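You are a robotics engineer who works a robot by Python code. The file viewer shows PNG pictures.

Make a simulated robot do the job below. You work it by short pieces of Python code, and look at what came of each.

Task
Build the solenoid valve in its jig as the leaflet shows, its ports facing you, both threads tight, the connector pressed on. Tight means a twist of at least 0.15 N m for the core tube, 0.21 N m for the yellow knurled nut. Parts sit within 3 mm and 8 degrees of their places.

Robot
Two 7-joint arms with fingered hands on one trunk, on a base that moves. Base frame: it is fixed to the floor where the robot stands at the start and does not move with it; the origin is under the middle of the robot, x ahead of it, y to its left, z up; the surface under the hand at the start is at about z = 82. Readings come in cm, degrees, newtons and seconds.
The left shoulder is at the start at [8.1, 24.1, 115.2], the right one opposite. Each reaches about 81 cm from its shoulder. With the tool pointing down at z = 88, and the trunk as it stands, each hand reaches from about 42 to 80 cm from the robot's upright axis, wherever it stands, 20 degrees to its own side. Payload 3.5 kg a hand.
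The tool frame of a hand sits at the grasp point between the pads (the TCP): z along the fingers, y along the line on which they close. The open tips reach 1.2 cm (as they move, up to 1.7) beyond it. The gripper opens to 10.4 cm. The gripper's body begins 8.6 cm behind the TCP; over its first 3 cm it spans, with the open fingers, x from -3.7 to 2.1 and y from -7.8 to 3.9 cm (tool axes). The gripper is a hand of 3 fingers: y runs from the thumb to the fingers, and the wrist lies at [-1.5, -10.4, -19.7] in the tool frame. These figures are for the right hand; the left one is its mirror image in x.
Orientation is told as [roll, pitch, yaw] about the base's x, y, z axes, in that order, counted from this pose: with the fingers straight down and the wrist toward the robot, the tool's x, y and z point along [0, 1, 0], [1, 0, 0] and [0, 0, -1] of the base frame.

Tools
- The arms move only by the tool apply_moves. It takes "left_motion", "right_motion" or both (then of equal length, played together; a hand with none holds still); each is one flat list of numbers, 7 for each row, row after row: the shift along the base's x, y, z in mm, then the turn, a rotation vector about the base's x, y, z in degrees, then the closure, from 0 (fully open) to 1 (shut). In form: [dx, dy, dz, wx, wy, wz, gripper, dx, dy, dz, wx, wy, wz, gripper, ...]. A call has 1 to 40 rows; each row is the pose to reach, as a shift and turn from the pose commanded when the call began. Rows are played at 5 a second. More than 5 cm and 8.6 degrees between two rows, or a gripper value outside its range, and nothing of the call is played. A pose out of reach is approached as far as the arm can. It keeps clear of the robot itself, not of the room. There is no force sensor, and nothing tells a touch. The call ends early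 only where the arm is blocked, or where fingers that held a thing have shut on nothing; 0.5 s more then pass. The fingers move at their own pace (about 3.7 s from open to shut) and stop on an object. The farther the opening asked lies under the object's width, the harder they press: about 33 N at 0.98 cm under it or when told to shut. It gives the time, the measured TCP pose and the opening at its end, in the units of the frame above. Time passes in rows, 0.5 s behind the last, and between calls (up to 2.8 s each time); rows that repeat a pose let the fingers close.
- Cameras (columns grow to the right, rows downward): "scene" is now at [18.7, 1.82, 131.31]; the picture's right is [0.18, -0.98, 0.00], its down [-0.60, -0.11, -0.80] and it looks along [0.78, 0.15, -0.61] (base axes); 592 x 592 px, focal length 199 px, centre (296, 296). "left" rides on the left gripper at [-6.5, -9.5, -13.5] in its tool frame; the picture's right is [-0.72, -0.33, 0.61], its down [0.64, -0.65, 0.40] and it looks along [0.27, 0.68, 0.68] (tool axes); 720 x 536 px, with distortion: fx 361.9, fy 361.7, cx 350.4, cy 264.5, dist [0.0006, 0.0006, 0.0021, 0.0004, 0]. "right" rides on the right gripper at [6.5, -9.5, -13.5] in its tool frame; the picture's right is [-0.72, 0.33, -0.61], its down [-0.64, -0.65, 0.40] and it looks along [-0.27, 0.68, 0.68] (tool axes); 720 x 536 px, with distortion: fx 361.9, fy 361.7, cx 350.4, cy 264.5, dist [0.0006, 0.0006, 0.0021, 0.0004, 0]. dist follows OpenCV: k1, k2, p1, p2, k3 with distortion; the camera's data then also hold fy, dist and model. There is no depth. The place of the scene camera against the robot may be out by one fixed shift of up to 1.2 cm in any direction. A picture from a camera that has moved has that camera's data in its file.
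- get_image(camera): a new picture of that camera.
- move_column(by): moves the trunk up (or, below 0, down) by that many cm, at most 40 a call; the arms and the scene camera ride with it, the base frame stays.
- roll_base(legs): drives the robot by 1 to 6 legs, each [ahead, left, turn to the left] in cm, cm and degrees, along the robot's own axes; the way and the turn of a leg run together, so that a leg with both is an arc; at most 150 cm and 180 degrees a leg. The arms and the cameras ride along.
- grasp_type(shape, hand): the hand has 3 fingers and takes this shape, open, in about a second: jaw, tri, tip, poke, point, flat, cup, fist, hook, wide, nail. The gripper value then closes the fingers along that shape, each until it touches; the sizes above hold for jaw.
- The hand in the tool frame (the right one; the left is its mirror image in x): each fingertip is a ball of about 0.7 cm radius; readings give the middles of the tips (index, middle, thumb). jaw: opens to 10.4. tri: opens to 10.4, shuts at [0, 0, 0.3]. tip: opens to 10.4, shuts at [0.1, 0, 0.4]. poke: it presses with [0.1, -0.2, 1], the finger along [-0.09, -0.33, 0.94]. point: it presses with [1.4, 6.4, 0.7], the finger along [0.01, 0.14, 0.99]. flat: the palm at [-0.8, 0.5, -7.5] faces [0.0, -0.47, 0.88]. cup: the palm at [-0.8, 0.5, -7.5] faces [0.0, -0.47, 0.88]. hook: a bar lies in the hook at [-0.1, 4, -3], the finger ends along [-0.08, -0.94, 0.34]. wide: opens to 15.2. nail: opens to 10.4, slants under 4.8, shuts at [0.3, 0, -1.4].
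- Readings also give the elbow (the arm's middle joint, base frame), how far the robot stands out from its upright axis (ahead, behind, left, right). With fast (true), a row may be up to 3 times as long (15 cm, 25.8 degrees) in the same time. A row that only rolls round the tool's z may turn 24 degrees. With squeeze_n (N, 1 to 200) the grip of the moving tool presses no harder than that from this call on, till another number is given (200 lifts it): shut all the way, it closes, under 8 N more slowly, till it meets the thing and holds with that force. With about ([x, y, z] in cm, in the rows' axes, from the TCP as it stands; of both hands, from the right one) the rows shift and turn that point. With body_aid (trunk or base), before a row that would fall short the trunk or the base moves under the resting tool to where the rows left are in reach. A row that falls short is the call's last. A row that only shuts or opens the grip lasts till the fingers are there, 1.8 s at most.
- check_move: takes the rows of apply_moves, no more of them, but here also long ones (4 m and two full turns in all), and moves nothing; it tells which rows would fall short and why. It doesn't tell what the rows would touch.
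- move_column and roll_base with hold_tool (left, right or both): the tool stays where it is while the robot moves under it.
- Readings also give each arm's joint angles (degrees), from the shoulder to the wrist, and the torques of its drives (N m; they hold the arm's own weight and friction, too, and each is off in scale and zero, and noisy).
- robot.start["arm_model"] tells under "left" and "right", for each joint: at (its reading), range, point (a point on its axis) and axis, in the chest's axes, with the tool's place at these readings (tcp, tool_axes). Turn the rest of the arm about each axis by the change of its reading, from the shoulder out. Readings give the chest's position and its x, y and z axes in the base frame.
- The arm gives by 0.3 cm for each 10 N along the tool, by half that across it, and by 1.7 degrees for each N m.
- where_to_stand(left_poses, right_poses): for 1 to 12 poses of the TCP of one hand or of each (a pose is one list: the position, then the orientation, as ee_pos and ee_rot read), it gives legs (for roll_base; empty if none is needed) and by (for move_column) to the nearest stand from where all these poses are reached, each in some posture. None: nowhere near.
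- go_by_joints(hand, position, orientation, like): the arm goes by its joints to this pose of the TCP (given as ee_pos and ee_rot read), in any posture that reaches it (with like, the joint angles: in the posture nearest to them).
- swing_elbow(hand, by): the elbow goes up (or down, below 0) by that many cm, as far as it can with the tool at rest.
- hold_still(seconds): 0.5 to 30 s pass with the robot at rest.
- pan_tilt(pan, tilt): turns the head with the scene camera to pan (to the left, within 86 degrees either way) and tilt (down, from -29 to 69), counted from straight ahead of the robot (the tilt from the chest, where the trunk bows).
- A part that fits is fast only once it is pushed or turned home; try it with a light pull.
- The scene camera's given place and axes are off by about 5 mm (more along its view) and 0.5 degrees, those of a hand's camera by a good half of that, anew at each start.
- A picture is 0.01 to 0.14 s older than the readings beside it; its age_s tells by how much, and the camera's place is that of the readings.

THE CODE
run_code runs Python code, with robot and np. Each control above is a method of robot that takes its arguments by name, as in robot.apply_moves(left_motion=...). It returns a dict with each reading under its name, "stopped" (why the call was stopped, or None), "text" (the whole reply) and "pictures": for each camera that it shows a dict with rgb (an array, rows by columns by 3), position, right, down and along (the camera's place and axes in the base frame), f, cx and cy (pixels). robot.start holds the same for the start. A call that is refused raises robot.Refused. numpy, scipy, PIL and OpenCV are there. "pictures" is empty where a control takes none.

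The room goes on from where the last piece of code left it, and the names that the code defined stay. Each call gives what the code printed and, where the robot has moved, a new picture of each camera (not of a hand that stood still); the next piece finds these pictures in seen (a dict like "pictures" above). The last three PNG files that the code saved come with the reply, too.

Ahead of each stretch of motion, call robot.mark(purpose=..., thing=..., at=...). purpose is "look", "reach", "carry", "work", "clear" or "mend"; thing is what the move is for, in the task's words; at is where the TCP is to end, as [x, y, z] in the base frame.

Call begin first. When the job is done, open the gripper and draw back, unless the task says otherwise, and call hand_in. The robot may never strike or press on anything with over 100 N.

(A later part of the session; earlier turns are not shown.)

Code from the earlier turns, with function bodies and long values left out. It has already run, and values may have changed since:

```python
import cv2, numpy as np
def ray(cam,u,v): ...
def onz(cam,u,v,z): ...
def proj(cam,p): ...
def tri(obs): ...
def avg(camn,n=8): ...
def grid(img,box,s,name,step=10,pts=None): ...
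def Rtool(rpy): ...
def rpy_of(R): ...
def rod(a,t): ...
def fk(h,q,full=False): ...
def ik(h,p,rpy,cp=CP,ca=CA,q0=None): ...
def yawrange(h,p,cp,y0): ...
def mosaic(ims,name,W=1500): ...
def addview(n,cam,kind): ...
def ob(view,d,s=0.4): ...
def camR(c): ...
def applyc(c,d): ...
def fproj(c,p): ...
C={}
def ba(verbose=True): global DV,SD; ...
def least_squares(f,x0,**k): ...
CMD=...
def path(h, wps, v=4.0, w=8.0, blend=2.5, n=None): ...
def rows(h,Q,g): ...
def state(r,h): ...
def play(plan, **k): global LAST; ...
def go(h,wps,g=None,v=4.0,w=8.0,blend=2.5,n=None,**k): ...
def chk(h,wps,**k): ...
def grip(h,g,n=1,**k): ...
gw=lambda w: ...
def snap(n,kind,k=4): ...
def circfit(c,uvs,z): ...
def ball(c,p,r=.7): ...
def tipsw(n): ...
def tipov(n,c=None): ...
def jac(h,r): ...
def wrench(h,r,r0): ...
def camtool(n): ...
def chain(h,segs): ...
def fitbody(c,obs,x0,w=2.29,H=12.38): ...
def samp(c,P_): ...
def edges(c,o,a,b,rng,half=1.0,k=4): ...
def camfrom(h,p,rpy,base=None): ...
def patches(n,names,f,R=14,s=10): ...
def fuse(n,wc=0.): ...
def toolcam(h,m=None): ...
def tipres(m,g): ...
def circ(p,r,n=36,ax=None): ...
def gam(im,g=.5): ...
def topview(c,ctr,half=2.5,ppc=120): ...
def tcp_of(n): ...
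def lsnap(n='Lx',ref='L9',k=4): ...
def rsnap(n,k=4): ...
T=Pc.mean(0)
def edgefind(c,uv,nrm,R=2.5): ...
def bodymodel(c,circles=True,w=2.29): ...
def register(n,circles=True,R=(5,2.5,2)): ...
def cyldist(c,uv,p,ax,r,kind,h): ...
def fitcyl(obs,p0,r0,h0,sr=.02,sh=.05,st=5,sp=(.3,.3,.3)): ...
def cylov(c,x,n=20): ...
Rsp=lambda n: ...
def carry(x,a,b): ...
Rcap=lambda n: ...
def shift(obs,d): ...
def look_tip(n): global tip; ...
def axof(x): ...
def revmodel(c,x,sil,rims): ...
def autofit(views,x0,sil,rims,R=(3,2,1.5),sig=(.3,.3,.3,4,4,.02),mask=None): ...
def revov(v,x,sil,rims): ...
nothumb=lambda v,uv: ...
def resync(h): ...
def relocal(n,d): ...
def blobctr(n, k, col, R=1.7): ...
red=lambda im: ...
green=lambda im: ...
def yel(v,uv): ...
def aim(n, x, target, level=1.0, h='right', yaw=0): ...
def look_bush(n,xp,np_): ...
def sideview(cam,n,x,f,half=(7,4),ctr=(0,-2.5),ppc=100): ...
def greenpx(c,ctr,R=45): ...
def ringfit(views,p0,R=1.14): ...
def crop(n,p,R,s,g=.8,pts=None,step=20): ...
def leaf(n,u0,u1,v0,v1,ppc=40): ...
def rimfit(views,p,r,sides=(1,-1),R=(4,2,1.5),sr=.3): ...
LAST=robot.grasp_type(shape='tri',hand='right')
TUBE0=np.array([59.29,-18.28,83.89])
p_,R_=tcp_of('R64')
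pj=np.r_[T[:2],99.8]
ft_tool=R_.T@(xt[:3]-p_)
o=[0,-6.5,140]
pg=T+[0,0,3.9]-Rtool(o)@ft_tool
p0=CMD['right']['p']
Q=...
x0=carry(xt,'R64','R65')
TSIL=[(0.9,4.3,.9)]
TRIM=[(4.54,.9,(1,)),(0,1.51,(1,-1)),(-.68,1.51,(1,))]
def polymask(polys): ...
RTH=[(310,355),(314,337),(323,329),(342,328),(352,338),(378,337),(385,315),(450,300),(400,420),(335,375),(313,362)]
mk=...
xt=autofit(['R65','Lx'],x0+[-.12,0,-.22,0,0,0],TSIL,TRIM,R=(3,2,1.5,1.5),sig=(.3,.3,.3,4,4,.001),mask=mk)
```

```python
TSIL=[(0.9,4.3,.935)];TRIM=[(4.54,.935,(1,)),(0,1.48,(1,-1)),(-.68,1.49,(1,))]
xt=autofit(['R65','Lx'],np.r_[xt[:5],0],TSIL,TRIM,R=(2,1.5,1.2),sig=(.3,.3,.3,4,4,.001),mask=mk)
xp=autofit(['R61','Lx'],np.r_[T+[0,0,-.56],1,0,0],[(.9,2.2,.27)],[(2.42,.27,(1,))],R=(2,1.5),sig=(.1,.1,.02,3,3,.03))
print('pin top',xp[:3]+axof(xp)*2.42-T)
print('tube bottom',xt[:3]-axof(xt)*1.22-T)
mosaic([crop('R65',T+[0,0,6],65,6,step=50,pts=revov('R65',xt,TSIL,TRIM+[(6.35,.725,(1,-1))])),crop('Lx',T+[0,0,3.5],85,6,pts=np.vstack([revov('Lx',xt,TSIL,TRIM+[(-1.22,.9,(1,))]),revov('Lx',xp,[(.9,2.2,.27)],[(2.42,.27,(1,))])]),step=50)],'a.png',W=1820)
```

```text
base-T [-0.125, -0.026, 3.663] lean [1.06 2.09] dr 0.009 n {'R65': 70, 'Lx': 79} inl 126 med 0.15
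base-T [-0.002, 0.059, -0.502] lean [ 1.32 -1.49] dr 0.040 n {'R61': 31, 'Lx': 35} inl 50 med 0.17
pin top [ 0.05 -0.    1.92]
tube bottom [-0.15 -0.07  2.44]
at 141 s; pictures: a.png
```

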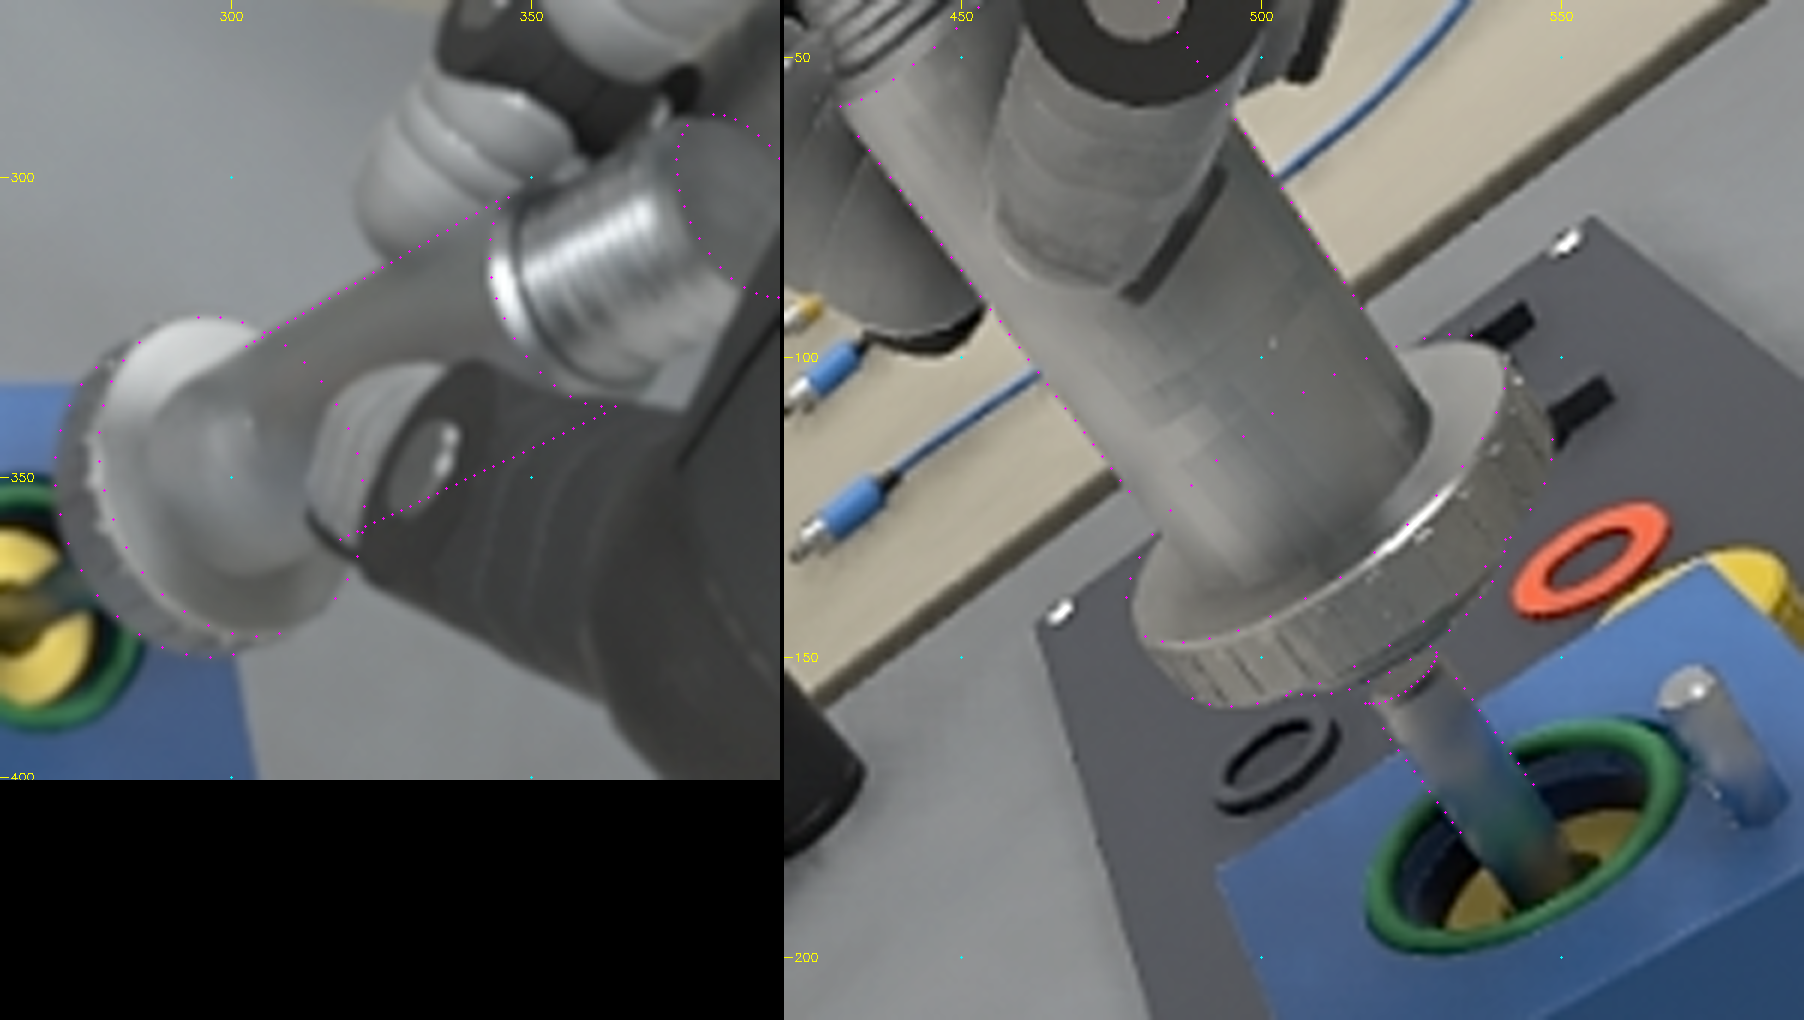

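```python
def look(n,prev,x,sil,rims,mask=None,R=(2.5,1.5,1.2),sig=(.3,.3,.3,3,3,.001)):
    rsnap(n);register(n,circles=False,R=(4,2,1.5));lsnap();register('Lx',circles=False,R=(4,2,1.5))
    x0=carry(x,prev,n);x0[5]=0;print('carried',np.round(x0[:3]-T,3).tolist(),x0[3:5]);return autofit([n,'Lx'],x0,sil,rims,R=R,sig=sig,mask=mask)
mk=polymask({'R':[RTH,[(309,329),(325,325),(320,350),(310,345)]]})
pc,o=aim('R65',xt,T+[0.03,0,3.3]);print(pc,o)
go('right',[(pc,o)],n=2)
xt=look('R66','R65',xt,TSIL,TRIM,mk);print('tube bottom',xt[:3]-axof(xt)*1.22-T)
def showtube(n,h=3.5): mosaic([crop(n,xt[:3]+[0,0,1],65,5,step=50,pts=revov(n,xt,TSIL,TRIM)),crop('Lx',T+[0,0,h],80,5,pts=revov('Lx',xt,TSIL,TRIM+[(-1.22,.9,(1,))]),step=50)],'a.png',W=1820)
showtube('R66')
```

```text
[ 57.54   8.59 102.32] [ -2.3   -7.02 140.27]
right t 141.9 cmd [ 57.54   8.59 102.32] [ -2.3   -7.02 140.27] err [-0.02  0.07  0.15] [ 0.3   0.12 -0.07] w 1.48 stopped None
   tips [[1.0, 1.42, 0.3], [-0.93, 1.26, 0.23], [0.09, -0.89, 0.09]] q [103.8, -5.8, -83.9, 43.9, 132.5, -93.5, -86.9] tau [13.73, 0.36, 4.39, 1.35, 0.7, 0.1, -0.23] chest [ 16.14   0.   115.61]
R66 reg [-0.13 -0.07 -0.   -0.23 -0.04 -0.01] n 118 inl 113 med 0.11
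Lx reg [ 0.07 -0.14  0.07 -0.32  0.03  0.24] n 116 inl 114 med 0.12
carried [-0.022, -0.012, 3.333] [0.2  0.21]
base-T [0.077, 0.079, 3.329] lean [-0.85 -0.3 ] dr 0.016 n {'R66': 70, 'Lx': 88} inl 129 med 0.17
tube bottom [0.09 0.09 2.11]
at 142 s; pictures: scene, right, a.png
```

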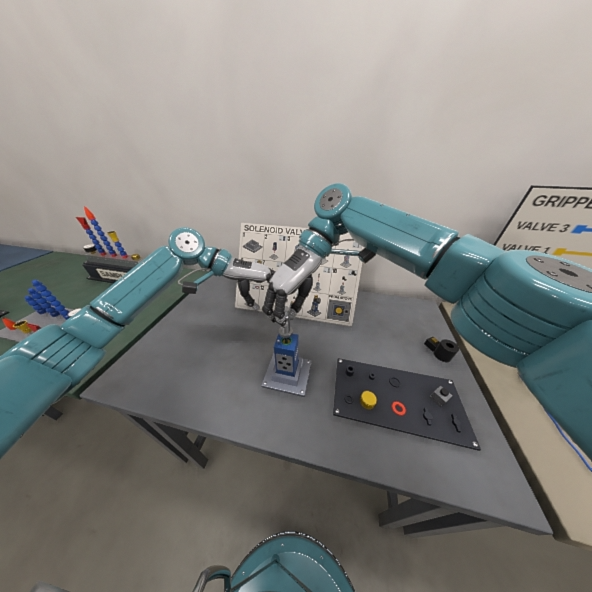

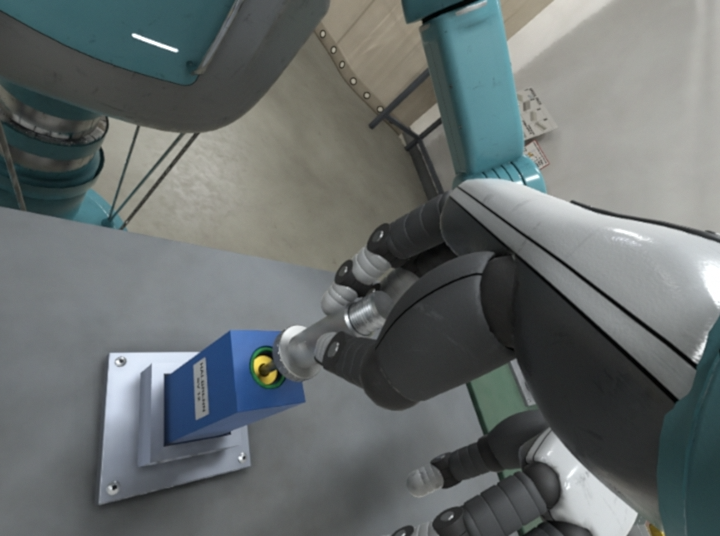

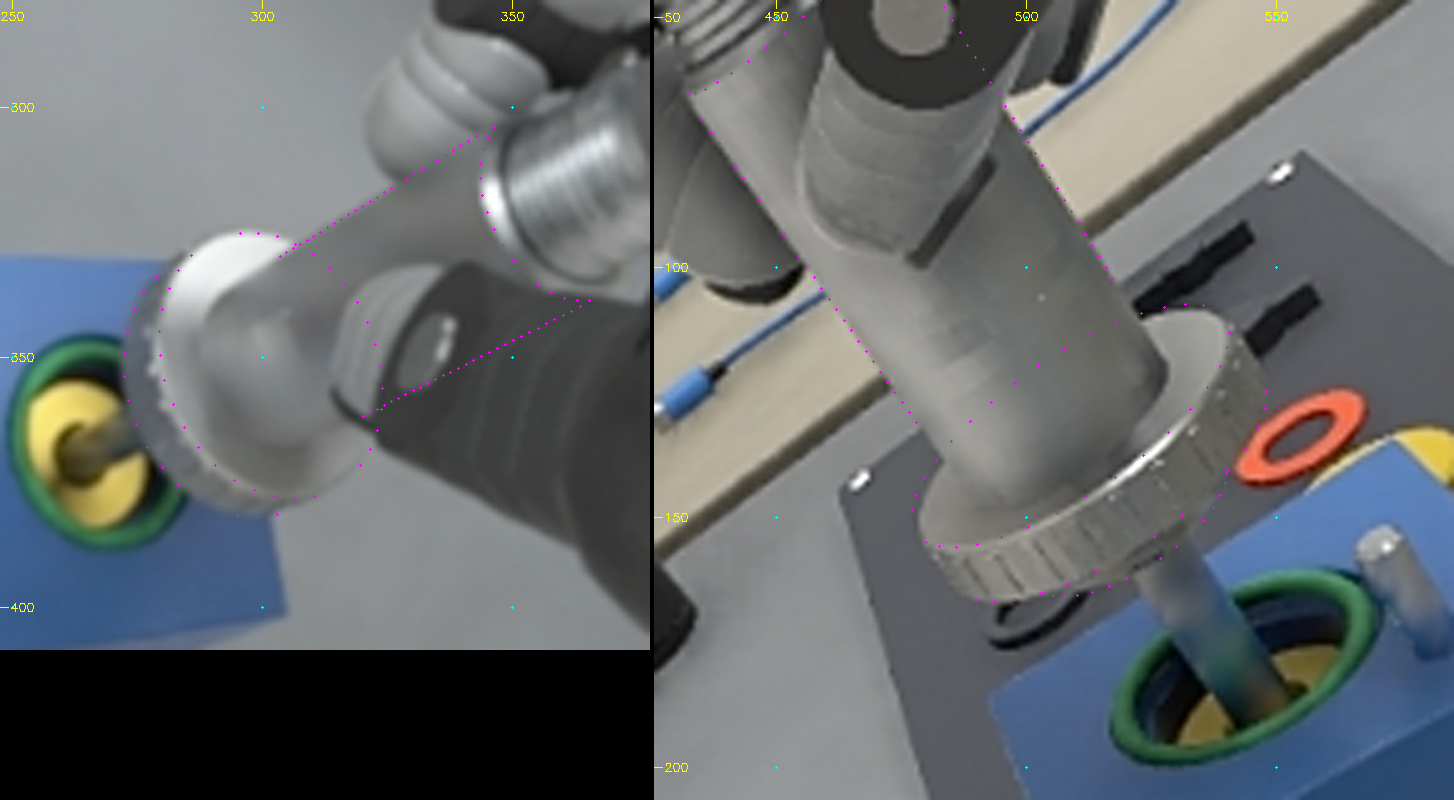

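```python
xt1=look('R67','R66',xt,TSIL,TRIM,mk)
if np.linalg.norm(xt1[:3]-xt[:3])<.06:
    xt=xt1
    pc,o=aim('R67',xt,T+[0.03,0.02,2.55],level=.8);print(pc,o)
    p0=CMD['right']['p'];r0=LAST
    go('right',[(np.r_[pc[:2],p0[2]-.1],o),(pc,o)],v=.3,blend=.05)
    xt=look('R68','R67',xt,TSIL,TRIM,mk);print('tube bottom',xt[:3]-axof(xt)*1.22-T);print(wrench('right',LAST,r0))
    showtube('R68',3)
else: xt=xt1
```

```text
R67 reg [-0.13 -0.07  0.   -0.23 -0.04 -0.01] n 119 inl 116 med 0.11
Lx reg [ 0.07 -0.14  0.07 -0.34  0.02  0.24] n 116 inl 114 med 0.12
carried [0.076, 0.081, 3.326] [-0.85 -0.3 ]
base-T [0.066, 0.099, 3.286] lean [-0.52 -2.33] dr 0.011 n {'R67': 62, 'Lx': 94} inl 136 med 0.20
[ 57.53   8.63 101.59] [ -0.59  -6.15 140.07]
right t 142.9 cmd [ 57.53   8.63 101.59] [ -0.59  -6.15 140.07] err [-0.05 -0.07  0.03] [-0.21  0.15  0.03] w 1.35 stopped None
   tips [[0.97, 0.97, 0.18], [-0.46, 1.49, 0.28], [-0.46, -1.09, 0.04]] q [103.5, -7.3, -84.4, 41.7, 131.7, -94.5, -87.0] tau [13.44, 1.17, 4.6, 1.12, 0.77, 0.09, -0.18] chest [ 16.15  -0.01 115.61]
R68 reg [ 0.01 -0.01 -0.05 -0.03 -0.02  0.  ] n 121 inl 118 med 0.11
Lx reg [ 0.07 -0.02  0.08 -0.02  0.01  0.04] n 105 inl 95 med 0.20
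carried [0.091, 0.059, 2.54] [-0.22 -0.84]
base-T [0.089, 0.047, 2.608] lean [0.34 0.6 ] dr -0.000 n {'R68': 34, 'Lx': 50} inl 45 med 0.53
tube bottom [0.08 0.03 1.39]
('hand exerts', array([-1.52, -2.37, -0.4 ,  0.49, -0.15, -0.38]), 'force only', array([ 0.3 , -0.43,  0.55]))
at 143 s; pictures: scene, right, a.png
```

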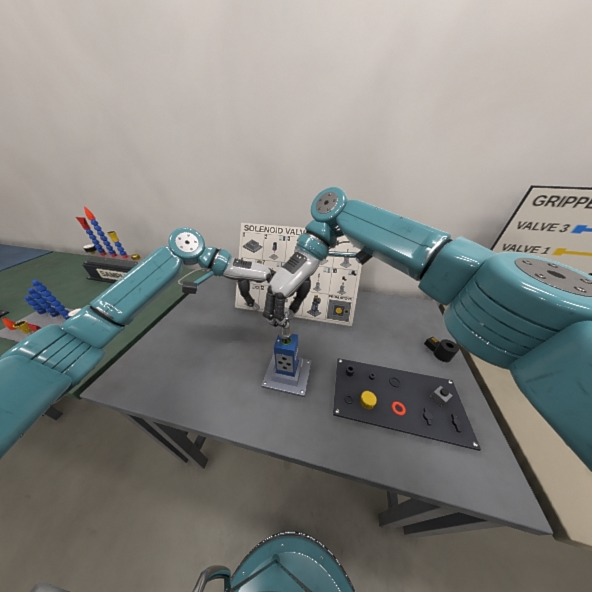

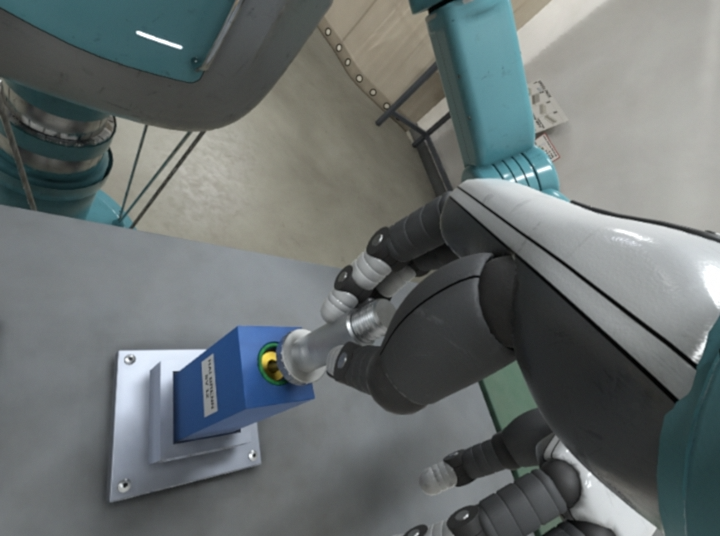

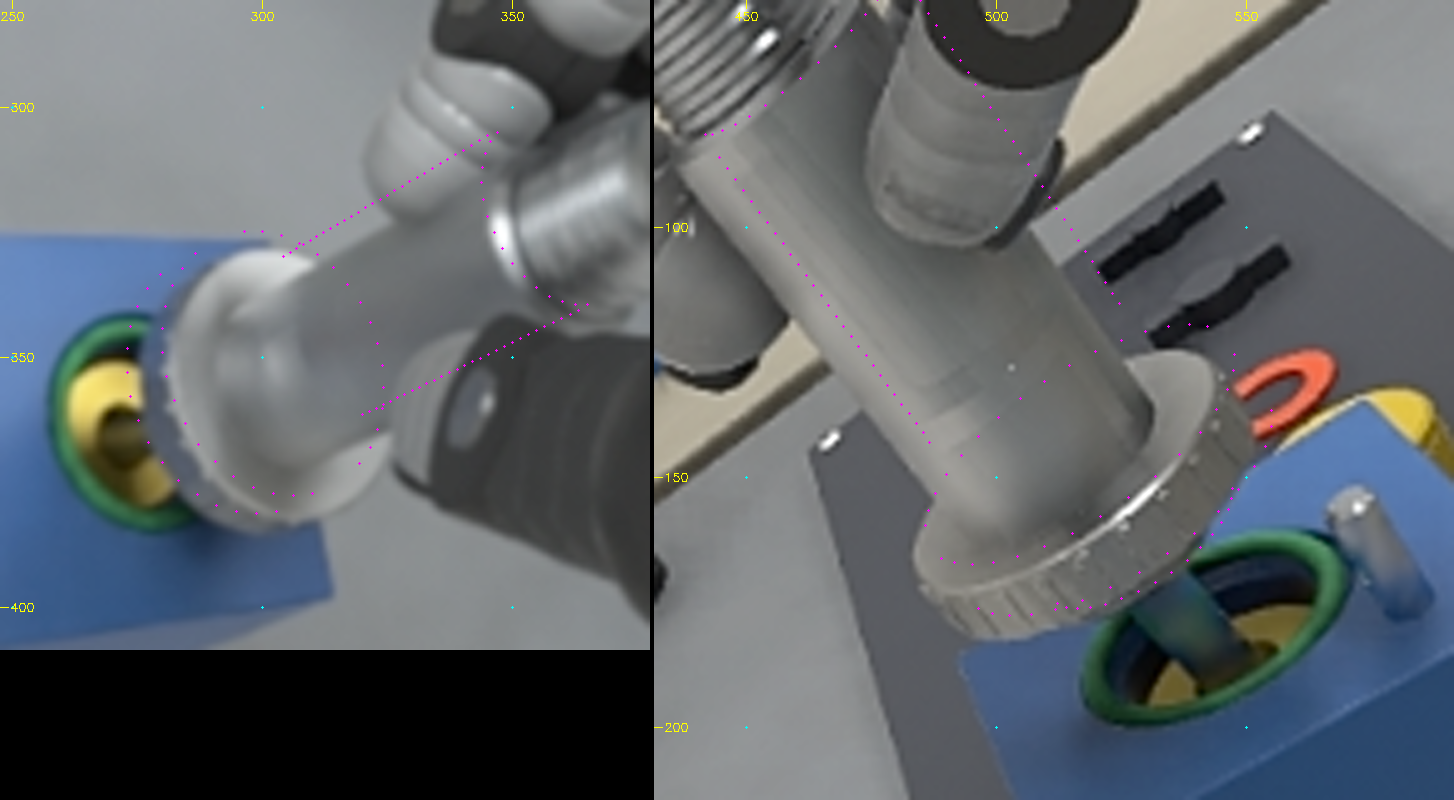

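```python
rsnap('R69');register('R69',circles=False,R=(4,2,1.5));lsnap();register('Lx',circles=False,R=(4,2,1.5))
RTH=[(324,368),(329,350),(336,343),(350,339),(360,345),(378,343),(385,315),(450,300),(400,420),(335,385)]
mk=polymask({'R':[RTH]})
xt=autofit(['R69','Lx'],np.r_[T+[.25,.3,2.6],1,0,0],TSIL,TRIM,R=(4,3,2,1.5),sig=(.3,.3,.3,4,4,.001),mask=mk)
print('tube bottom',xt[:3]-axof(xt)*1.22-T)
p_,R_=tcp_of('R69');print('tube in tool',R_.T@(xt[:3]+axof(xt)*3.3-p_),R_.T@axof(xt))
mosaic([crop('R69',xt[:3]+[0,0,2.5],75,5,step=50,pts=revov('R69',xt,TSIL,TRIM)),crop('Lx',T+[0,0,4.5],105,4,pts=revov('Lx',xt,TSIL,TRIM+[(-1.22,.9,(1,))]),step=50)],'a.png',W=1820)
```

```text
R69 reg [ 0.01 -0.01 -0.04 -0.03 -0.02  0.01] n 121 inl 118 med 0.19
Lx reg [ 0.06 -0.02  0.07 -0.02  0.01  0.03] n 105 inl 94 med 0.21
base-T [0.32, 0.181, 2.546] lean [ 1.63 -1.98] dr 0.001 n {'R69': 68, 'Lx': 98} inl 119 med 0.22
tube bottom [0.29 0.22 1.33]
tube in tool [-0.23  0.18  0.29] [-0.01  0.06 -1.  ]
at 143 s; pictures: a.png
```

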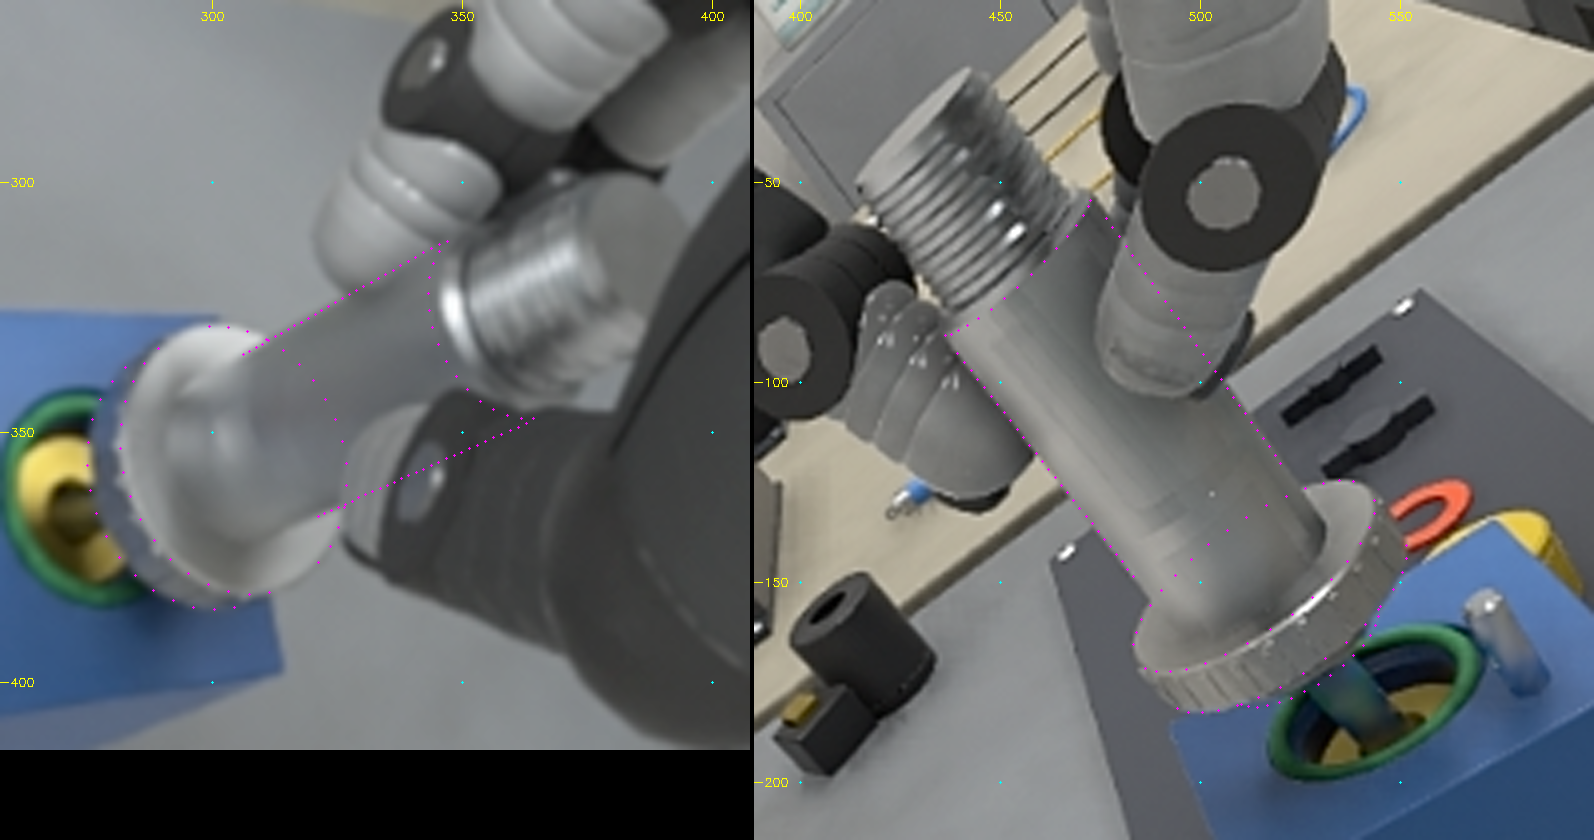

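```python
pc,o=aim('R69',xt,T+[0.0,0.0,2.0],level=.6);print(pc,o)
r0=LAST
go('right',[(pc,o)],n=3,squeeze_n=16)
xt=look('R70','R69',xt,TSIL,TRIM,mk,R=(5,3,2,1.5));print('tube bottom',xt[:3]-axof(xt)*1.22-T);print(wrench('right',LAST,r0))
def showtube(n,h=4): mosaic([crop(n,xt[:3]+[0,0,2.5],75,5,step=50,pts=revov(n,xt,TSIL,TRIM+[(6.35,.725,(1,-1))])),crop('Lx',T+[0,0,h],100,4,pts=revov('Lx',xt,TSIL,TRIM+[(-1.22,.9,(1,)),(6.35,.725,(1,-1))]),step=50)],'a.png',W=1820)
showtube('R70')
```

```text
[ 57.15   8.52 101.06] [ -0.31  -4.64 140.05]
right t 144.2 cmd [ 57.15   8.52 101.06] [ -0.31  -4.64 140.05] err [ 0.01  0.08 -0.09] [-0.19 -0.26  0.05] w 1.62 stopped None
   tips [[0.72, 1.55, 0.38], [-0.94, 1.11, 0.24], [0.52, -1.25, 0.22]] q [103.1, -6.2, -84.8, 45.1, 130.8, -92.9, -85.5] tau [13.53, 0.96, 4.52, 1.57, 0.77, 0.1, -0.2] chest [ 16.15  -0.01 115.61]
R70 reg [ 0.02 -0.07  0.01 -0.1  -0.02 -0.01] n 110 inl 108 med 0.15
Lx reg [ 0.08 -0.02  0.11 -0.03  0.02  0.02] n 104 inl 101 med 0.21
carried [-0.048, 0.118, 1.966] [ 0.9  -1.03]
base-T [-0.295, 0.13, 1.98] lean [ 5.08 -2.5 ] dr -0.104 n {'R70': 48, 'Lx': 72} inl 70 med 0.53
tube bottom [-0.4   0.18  0.77]
('hand exerts', array([-3.74, -1.55, -0.28,  0.32, -0.69, -0.4 ]), 'force only', array([-0.4 ,  0.27, -0.32]))
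at 144 s; pictures: scene, right, a.png
```

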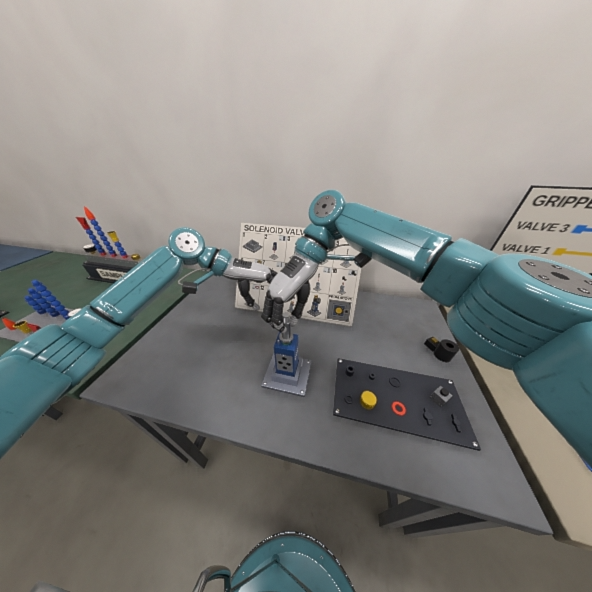

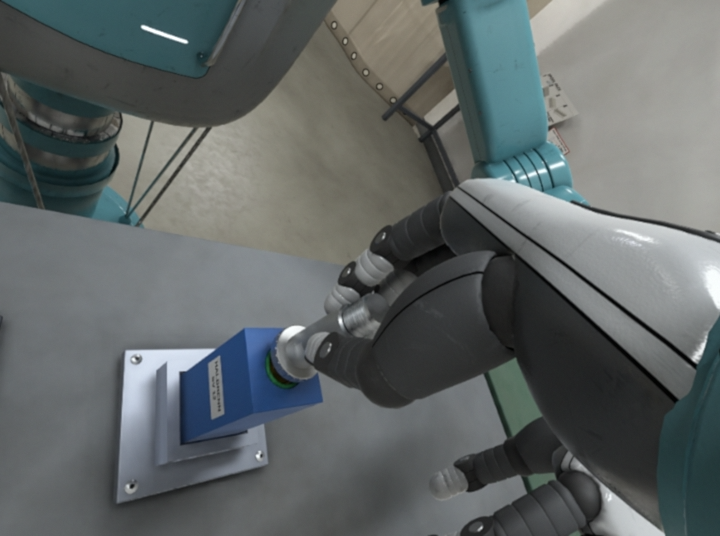

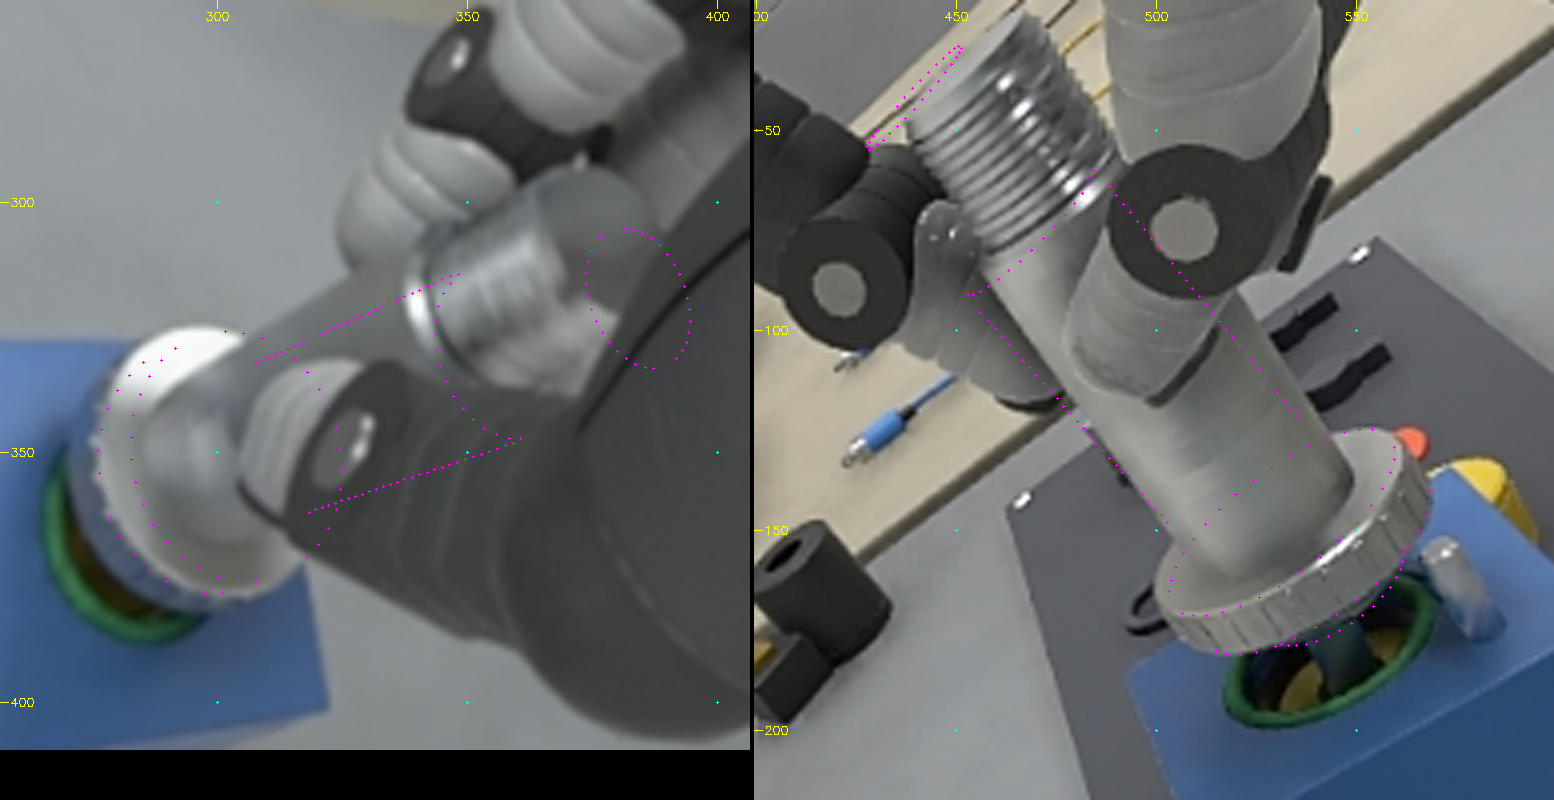

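```python
import io,contextlib
def score(views,x,sil,rims):
    s=0
    for v in views:
        c=C[v];Pp,Tg=revmodel(c,x,sil,rims);uv=fproj(c,Pp);t=fproj(c,Pp+.01*Tg)-uv;t/=np.linalg.norm(t,axis=1)[:,None];nr=t[:,::-1]*[1,-1]
        d,g,A,B_=edgefind(c,uv,nr,1.5);s+=((g>4)*np.exp(-(d/.6)**2)*np.minimum(g/10,1)).sum()
    return s
def multifit(views,x0,sil,rims,n=25,sd=(.2,.2,.08,2.5,2.5),sig=(.4,.4,.3,4,4,.0002),mask=None):
    rng=np.random.default_rng(0);best=[]
    for i in range(n):
        xi=np.r_[x0[:5]+rng.normal(size=5)*sd*(i>0),0]
        try:
            with contextlib.redirect_stdout(io.StringIO()): x=autofit(views,xi,sil,rims,R=(4,2.5,1.5),sig=sig,mask=mask)
        except Exception as e: continue
        best.append((score(views,x,sil,rims),x))
        if i==n//2: x0=max(best,key=lambda a:a[0])[1];sd=np.array(sd)*.5
    best.sort(key=lambda a:-a[0])
    for s,x in best[:3]: print('score %.1f'%s,np.round(x[:3]-T,3).tolist(),x[3:])
    return best[0][1]
rsnap('R71');register('R71',circles=False,R=(4,2,1.5));lsnap();register('Lx',circles=False,R=(4,2,1.5))
TRIM=[(4.54,.935,(1,)),(0,1.48,(1,-1)),(-.68,1.49,(1,)),(6.3,.725,(1,-1))]
xt=multifit(['R71','Lx'],np.r_[T+[-.27,0,1.98],-1,-1,0],TSIL,TRIM)
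print('tube bottom',xt[:3]-axof(xt)*1.22-T)
p_,R_=tcp_of('R71');print('tube in tool',R_.T@(xt[:3]+axof(xt)*3.3-p_),R_.T@axof(xt))
showtube('R71')
```

```text
R71 reg [ 0.02 -0.09  0.02 -0.14 -0.02 -0.  ] n 111 inl 110 med 0.11
Lx reg [ 0.08 -0.02  0.11 -0.03  0.02  0.02] n 104 inl 100 med 0.20
score 126.5 [-0.281, -0.115, 1.912] [ 0.05 -0.59  0.  ]
score 126.4 [-0.281, -0.116, 1.911] [ 0.11 -0.5   0.  ]
score 126.3 [-0.281, -0.114, 1.913] [ 0.05 -0.59  0.  ]
tube bottom [-0.28 -0.1   0.69]
tube in tool [0.11 0.25 0.34] [-0.    0.08 -1.  ]
at 144 s; pictures: a.png
```

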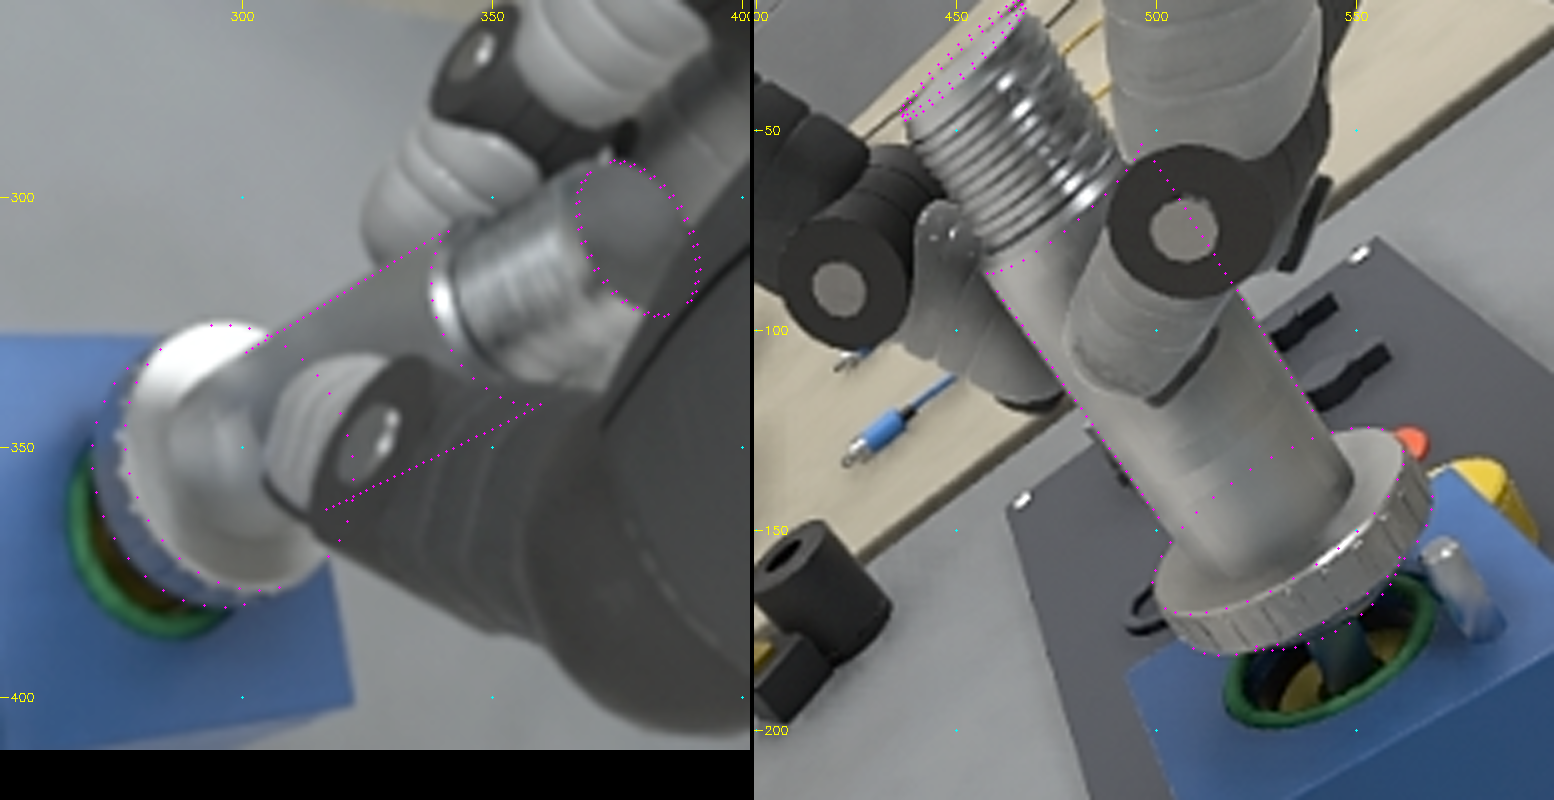

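```python
def look(n,prev,x,sil,rims,mask=None,nn=12,**k):
    rsnap(n);register(n,circles=False,R=(4,2,1.5));lsnap();register('Lx',circles=False,R=(4,2,1.5))
    x0=carry(x,prev,n) if prev else x.copy();x0[5]=0;print('carried',np.round(x0[:3]-T,3).tolist(),x0[3:5]);return multifit([n,'Lx'],x0,sil,rims,n=nn,mask=mask,**k)
pc,o=aim('R71',xt,T+[0.0,0.0,1.5],level=.5);print(pc,o)
go('right',[(pc,o)],n=3)
xt=look('R72','R71',xt,TSIL,TRIM);print('tube bottom',xt[:3]-axof(xt)*1.22-T);print(wrench('right',LAST,r0))
showtube('R72')
```

```text
[ 57.43   8.65 100.64] [ -0.1   -4.43 140.03]
right t 145.2 cmd [ 57.43   8.65 100.64] [ -0.1   -4.43 140.03] err [-0.03  0.14  0.03] [-0.1  -0.07 -0.03] w 1.6 stopped None
   tips [[0.76, 1.39, 0.28], [-0.93, 1.21, 0.24], [0.21, -1.16, 0.22]] q [103.0, -7.5, -85.1, 42.6, 130.4, -93.8, -86.5] tau [13.6, 0.67, 4.1, 0.97, 0.69, 0.04, -0.2] chest [ 16.15   0.   115.61]
R72 reg [-0.04  0.05 -0.02 -0.02 -0.02  0.01] n 121 inl 115 med 0.11
Lx reg [ 0.03  0.01  0.02 -0.03  0.01 -0.02] n 103 inl 92 med 0.19
carried [0.031, -0.047, 1.553] [ 0.01 -0.09]
score 139.9 [0.101, 0.053, 1.572] [ 0.18 -0.5   0.02]
score 139.0 [0.101, 0.052, 1.573] [ 0.18 -0.46  0.02]
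score 121.5 [0.1, 0.04, 1.561] [ 0.23 -0.43  0.  ]
tube bottom [0.1  0.06 0.35]
('hand exerts', array([ 4.36,  3.24,  0.28, -0.72,  0.73,  0.66]), 'force only', array([-0.07, -0.08, -0.5 ]))
at 145 s; pictures: scene, right, a.png
```

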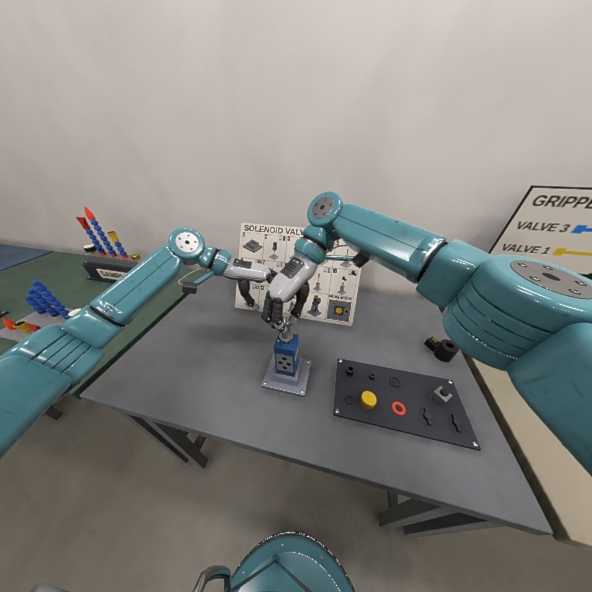

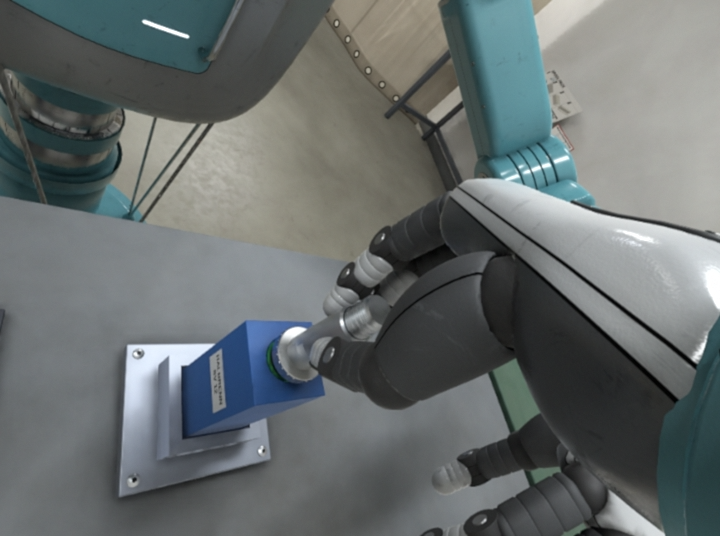

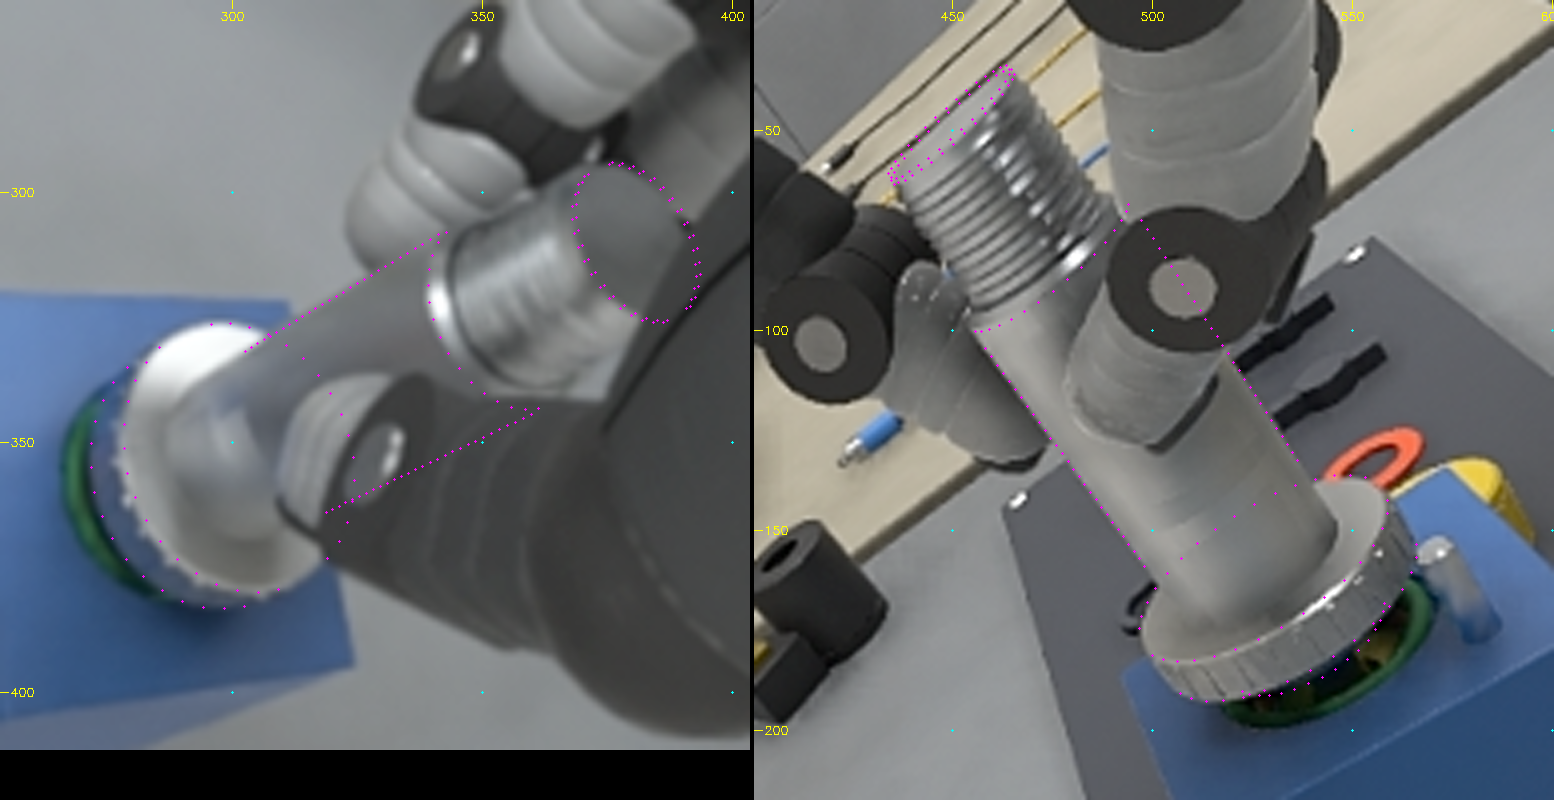

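```python
pc,o=aim('R72',xt,T+[0.01,0.01,0.98],level=.5);print(pc,o)
p0=CMD['right']['p'];r0=LAST
go('right',[(np.r_[pc[:2],p0[2]-.15],o),(pc,o)],n=3,blend=.03)
xt=look('R73','R72',xt,TSIL,TRIM);print('tube bottom',xt[:3]-axof(xt)*1.22-T);print(wrench('right',LAST,r0))
showtube('R73')
```

```text
[ 57.33   8.63 100.05] [  0.04  -4.2  140.02]
right t 146.1 cmd [ 57.33   8.63 100.05] [  0.04  -4.2  140.02] err [-0.03  0.08  0.26] [-0.24 -0.3  -0.12] w 1.63 stopped None
   tips [[0.76, 1.39, 0.28], [-0.93, 1.21, 0.24], [0.21, -1.16, 0.22]] q [102.5, -7.1, -85.1, 43.6, 130.0, -93.1, -86.2] tau [12.1, 0.77, 3.45, 1.84, 0.37, 0.29, -0.23] chest [ 16.12  -0.02 115.62]
R73 reg [-0.05  0.04 -0.   -0.02 -0.03  0.01] n 120 inl 117 med 0.11
Lx reg [ 0.05 -0.03  0.04 -0.03  0.01 -0.  ] n 103 inl 96 med 0.19
carried [-0.01, 0.023, 1.151] [ 0.18 -0.52]
score 129.9 [0.005, -0.005, 1.19] [0.04 0.17 0.  ]
score 129.2 [0.007, -0.002, 1.19] [0.04 0.14 0.  ]
score 129.1 [0.008, -0.003, 1.189] [0.03 0.16 0.  ]
tube bottom [ 0.   -0.01 -0.03]
('hand exerts', array([-11.2 ,  -5.93,  -4.57,   1.4 ,  -2.02,  -1.49]), 'force only', array([-0.24,  1.16, -3.74]))
at 146 s; pictures: scene, right, a.png
```

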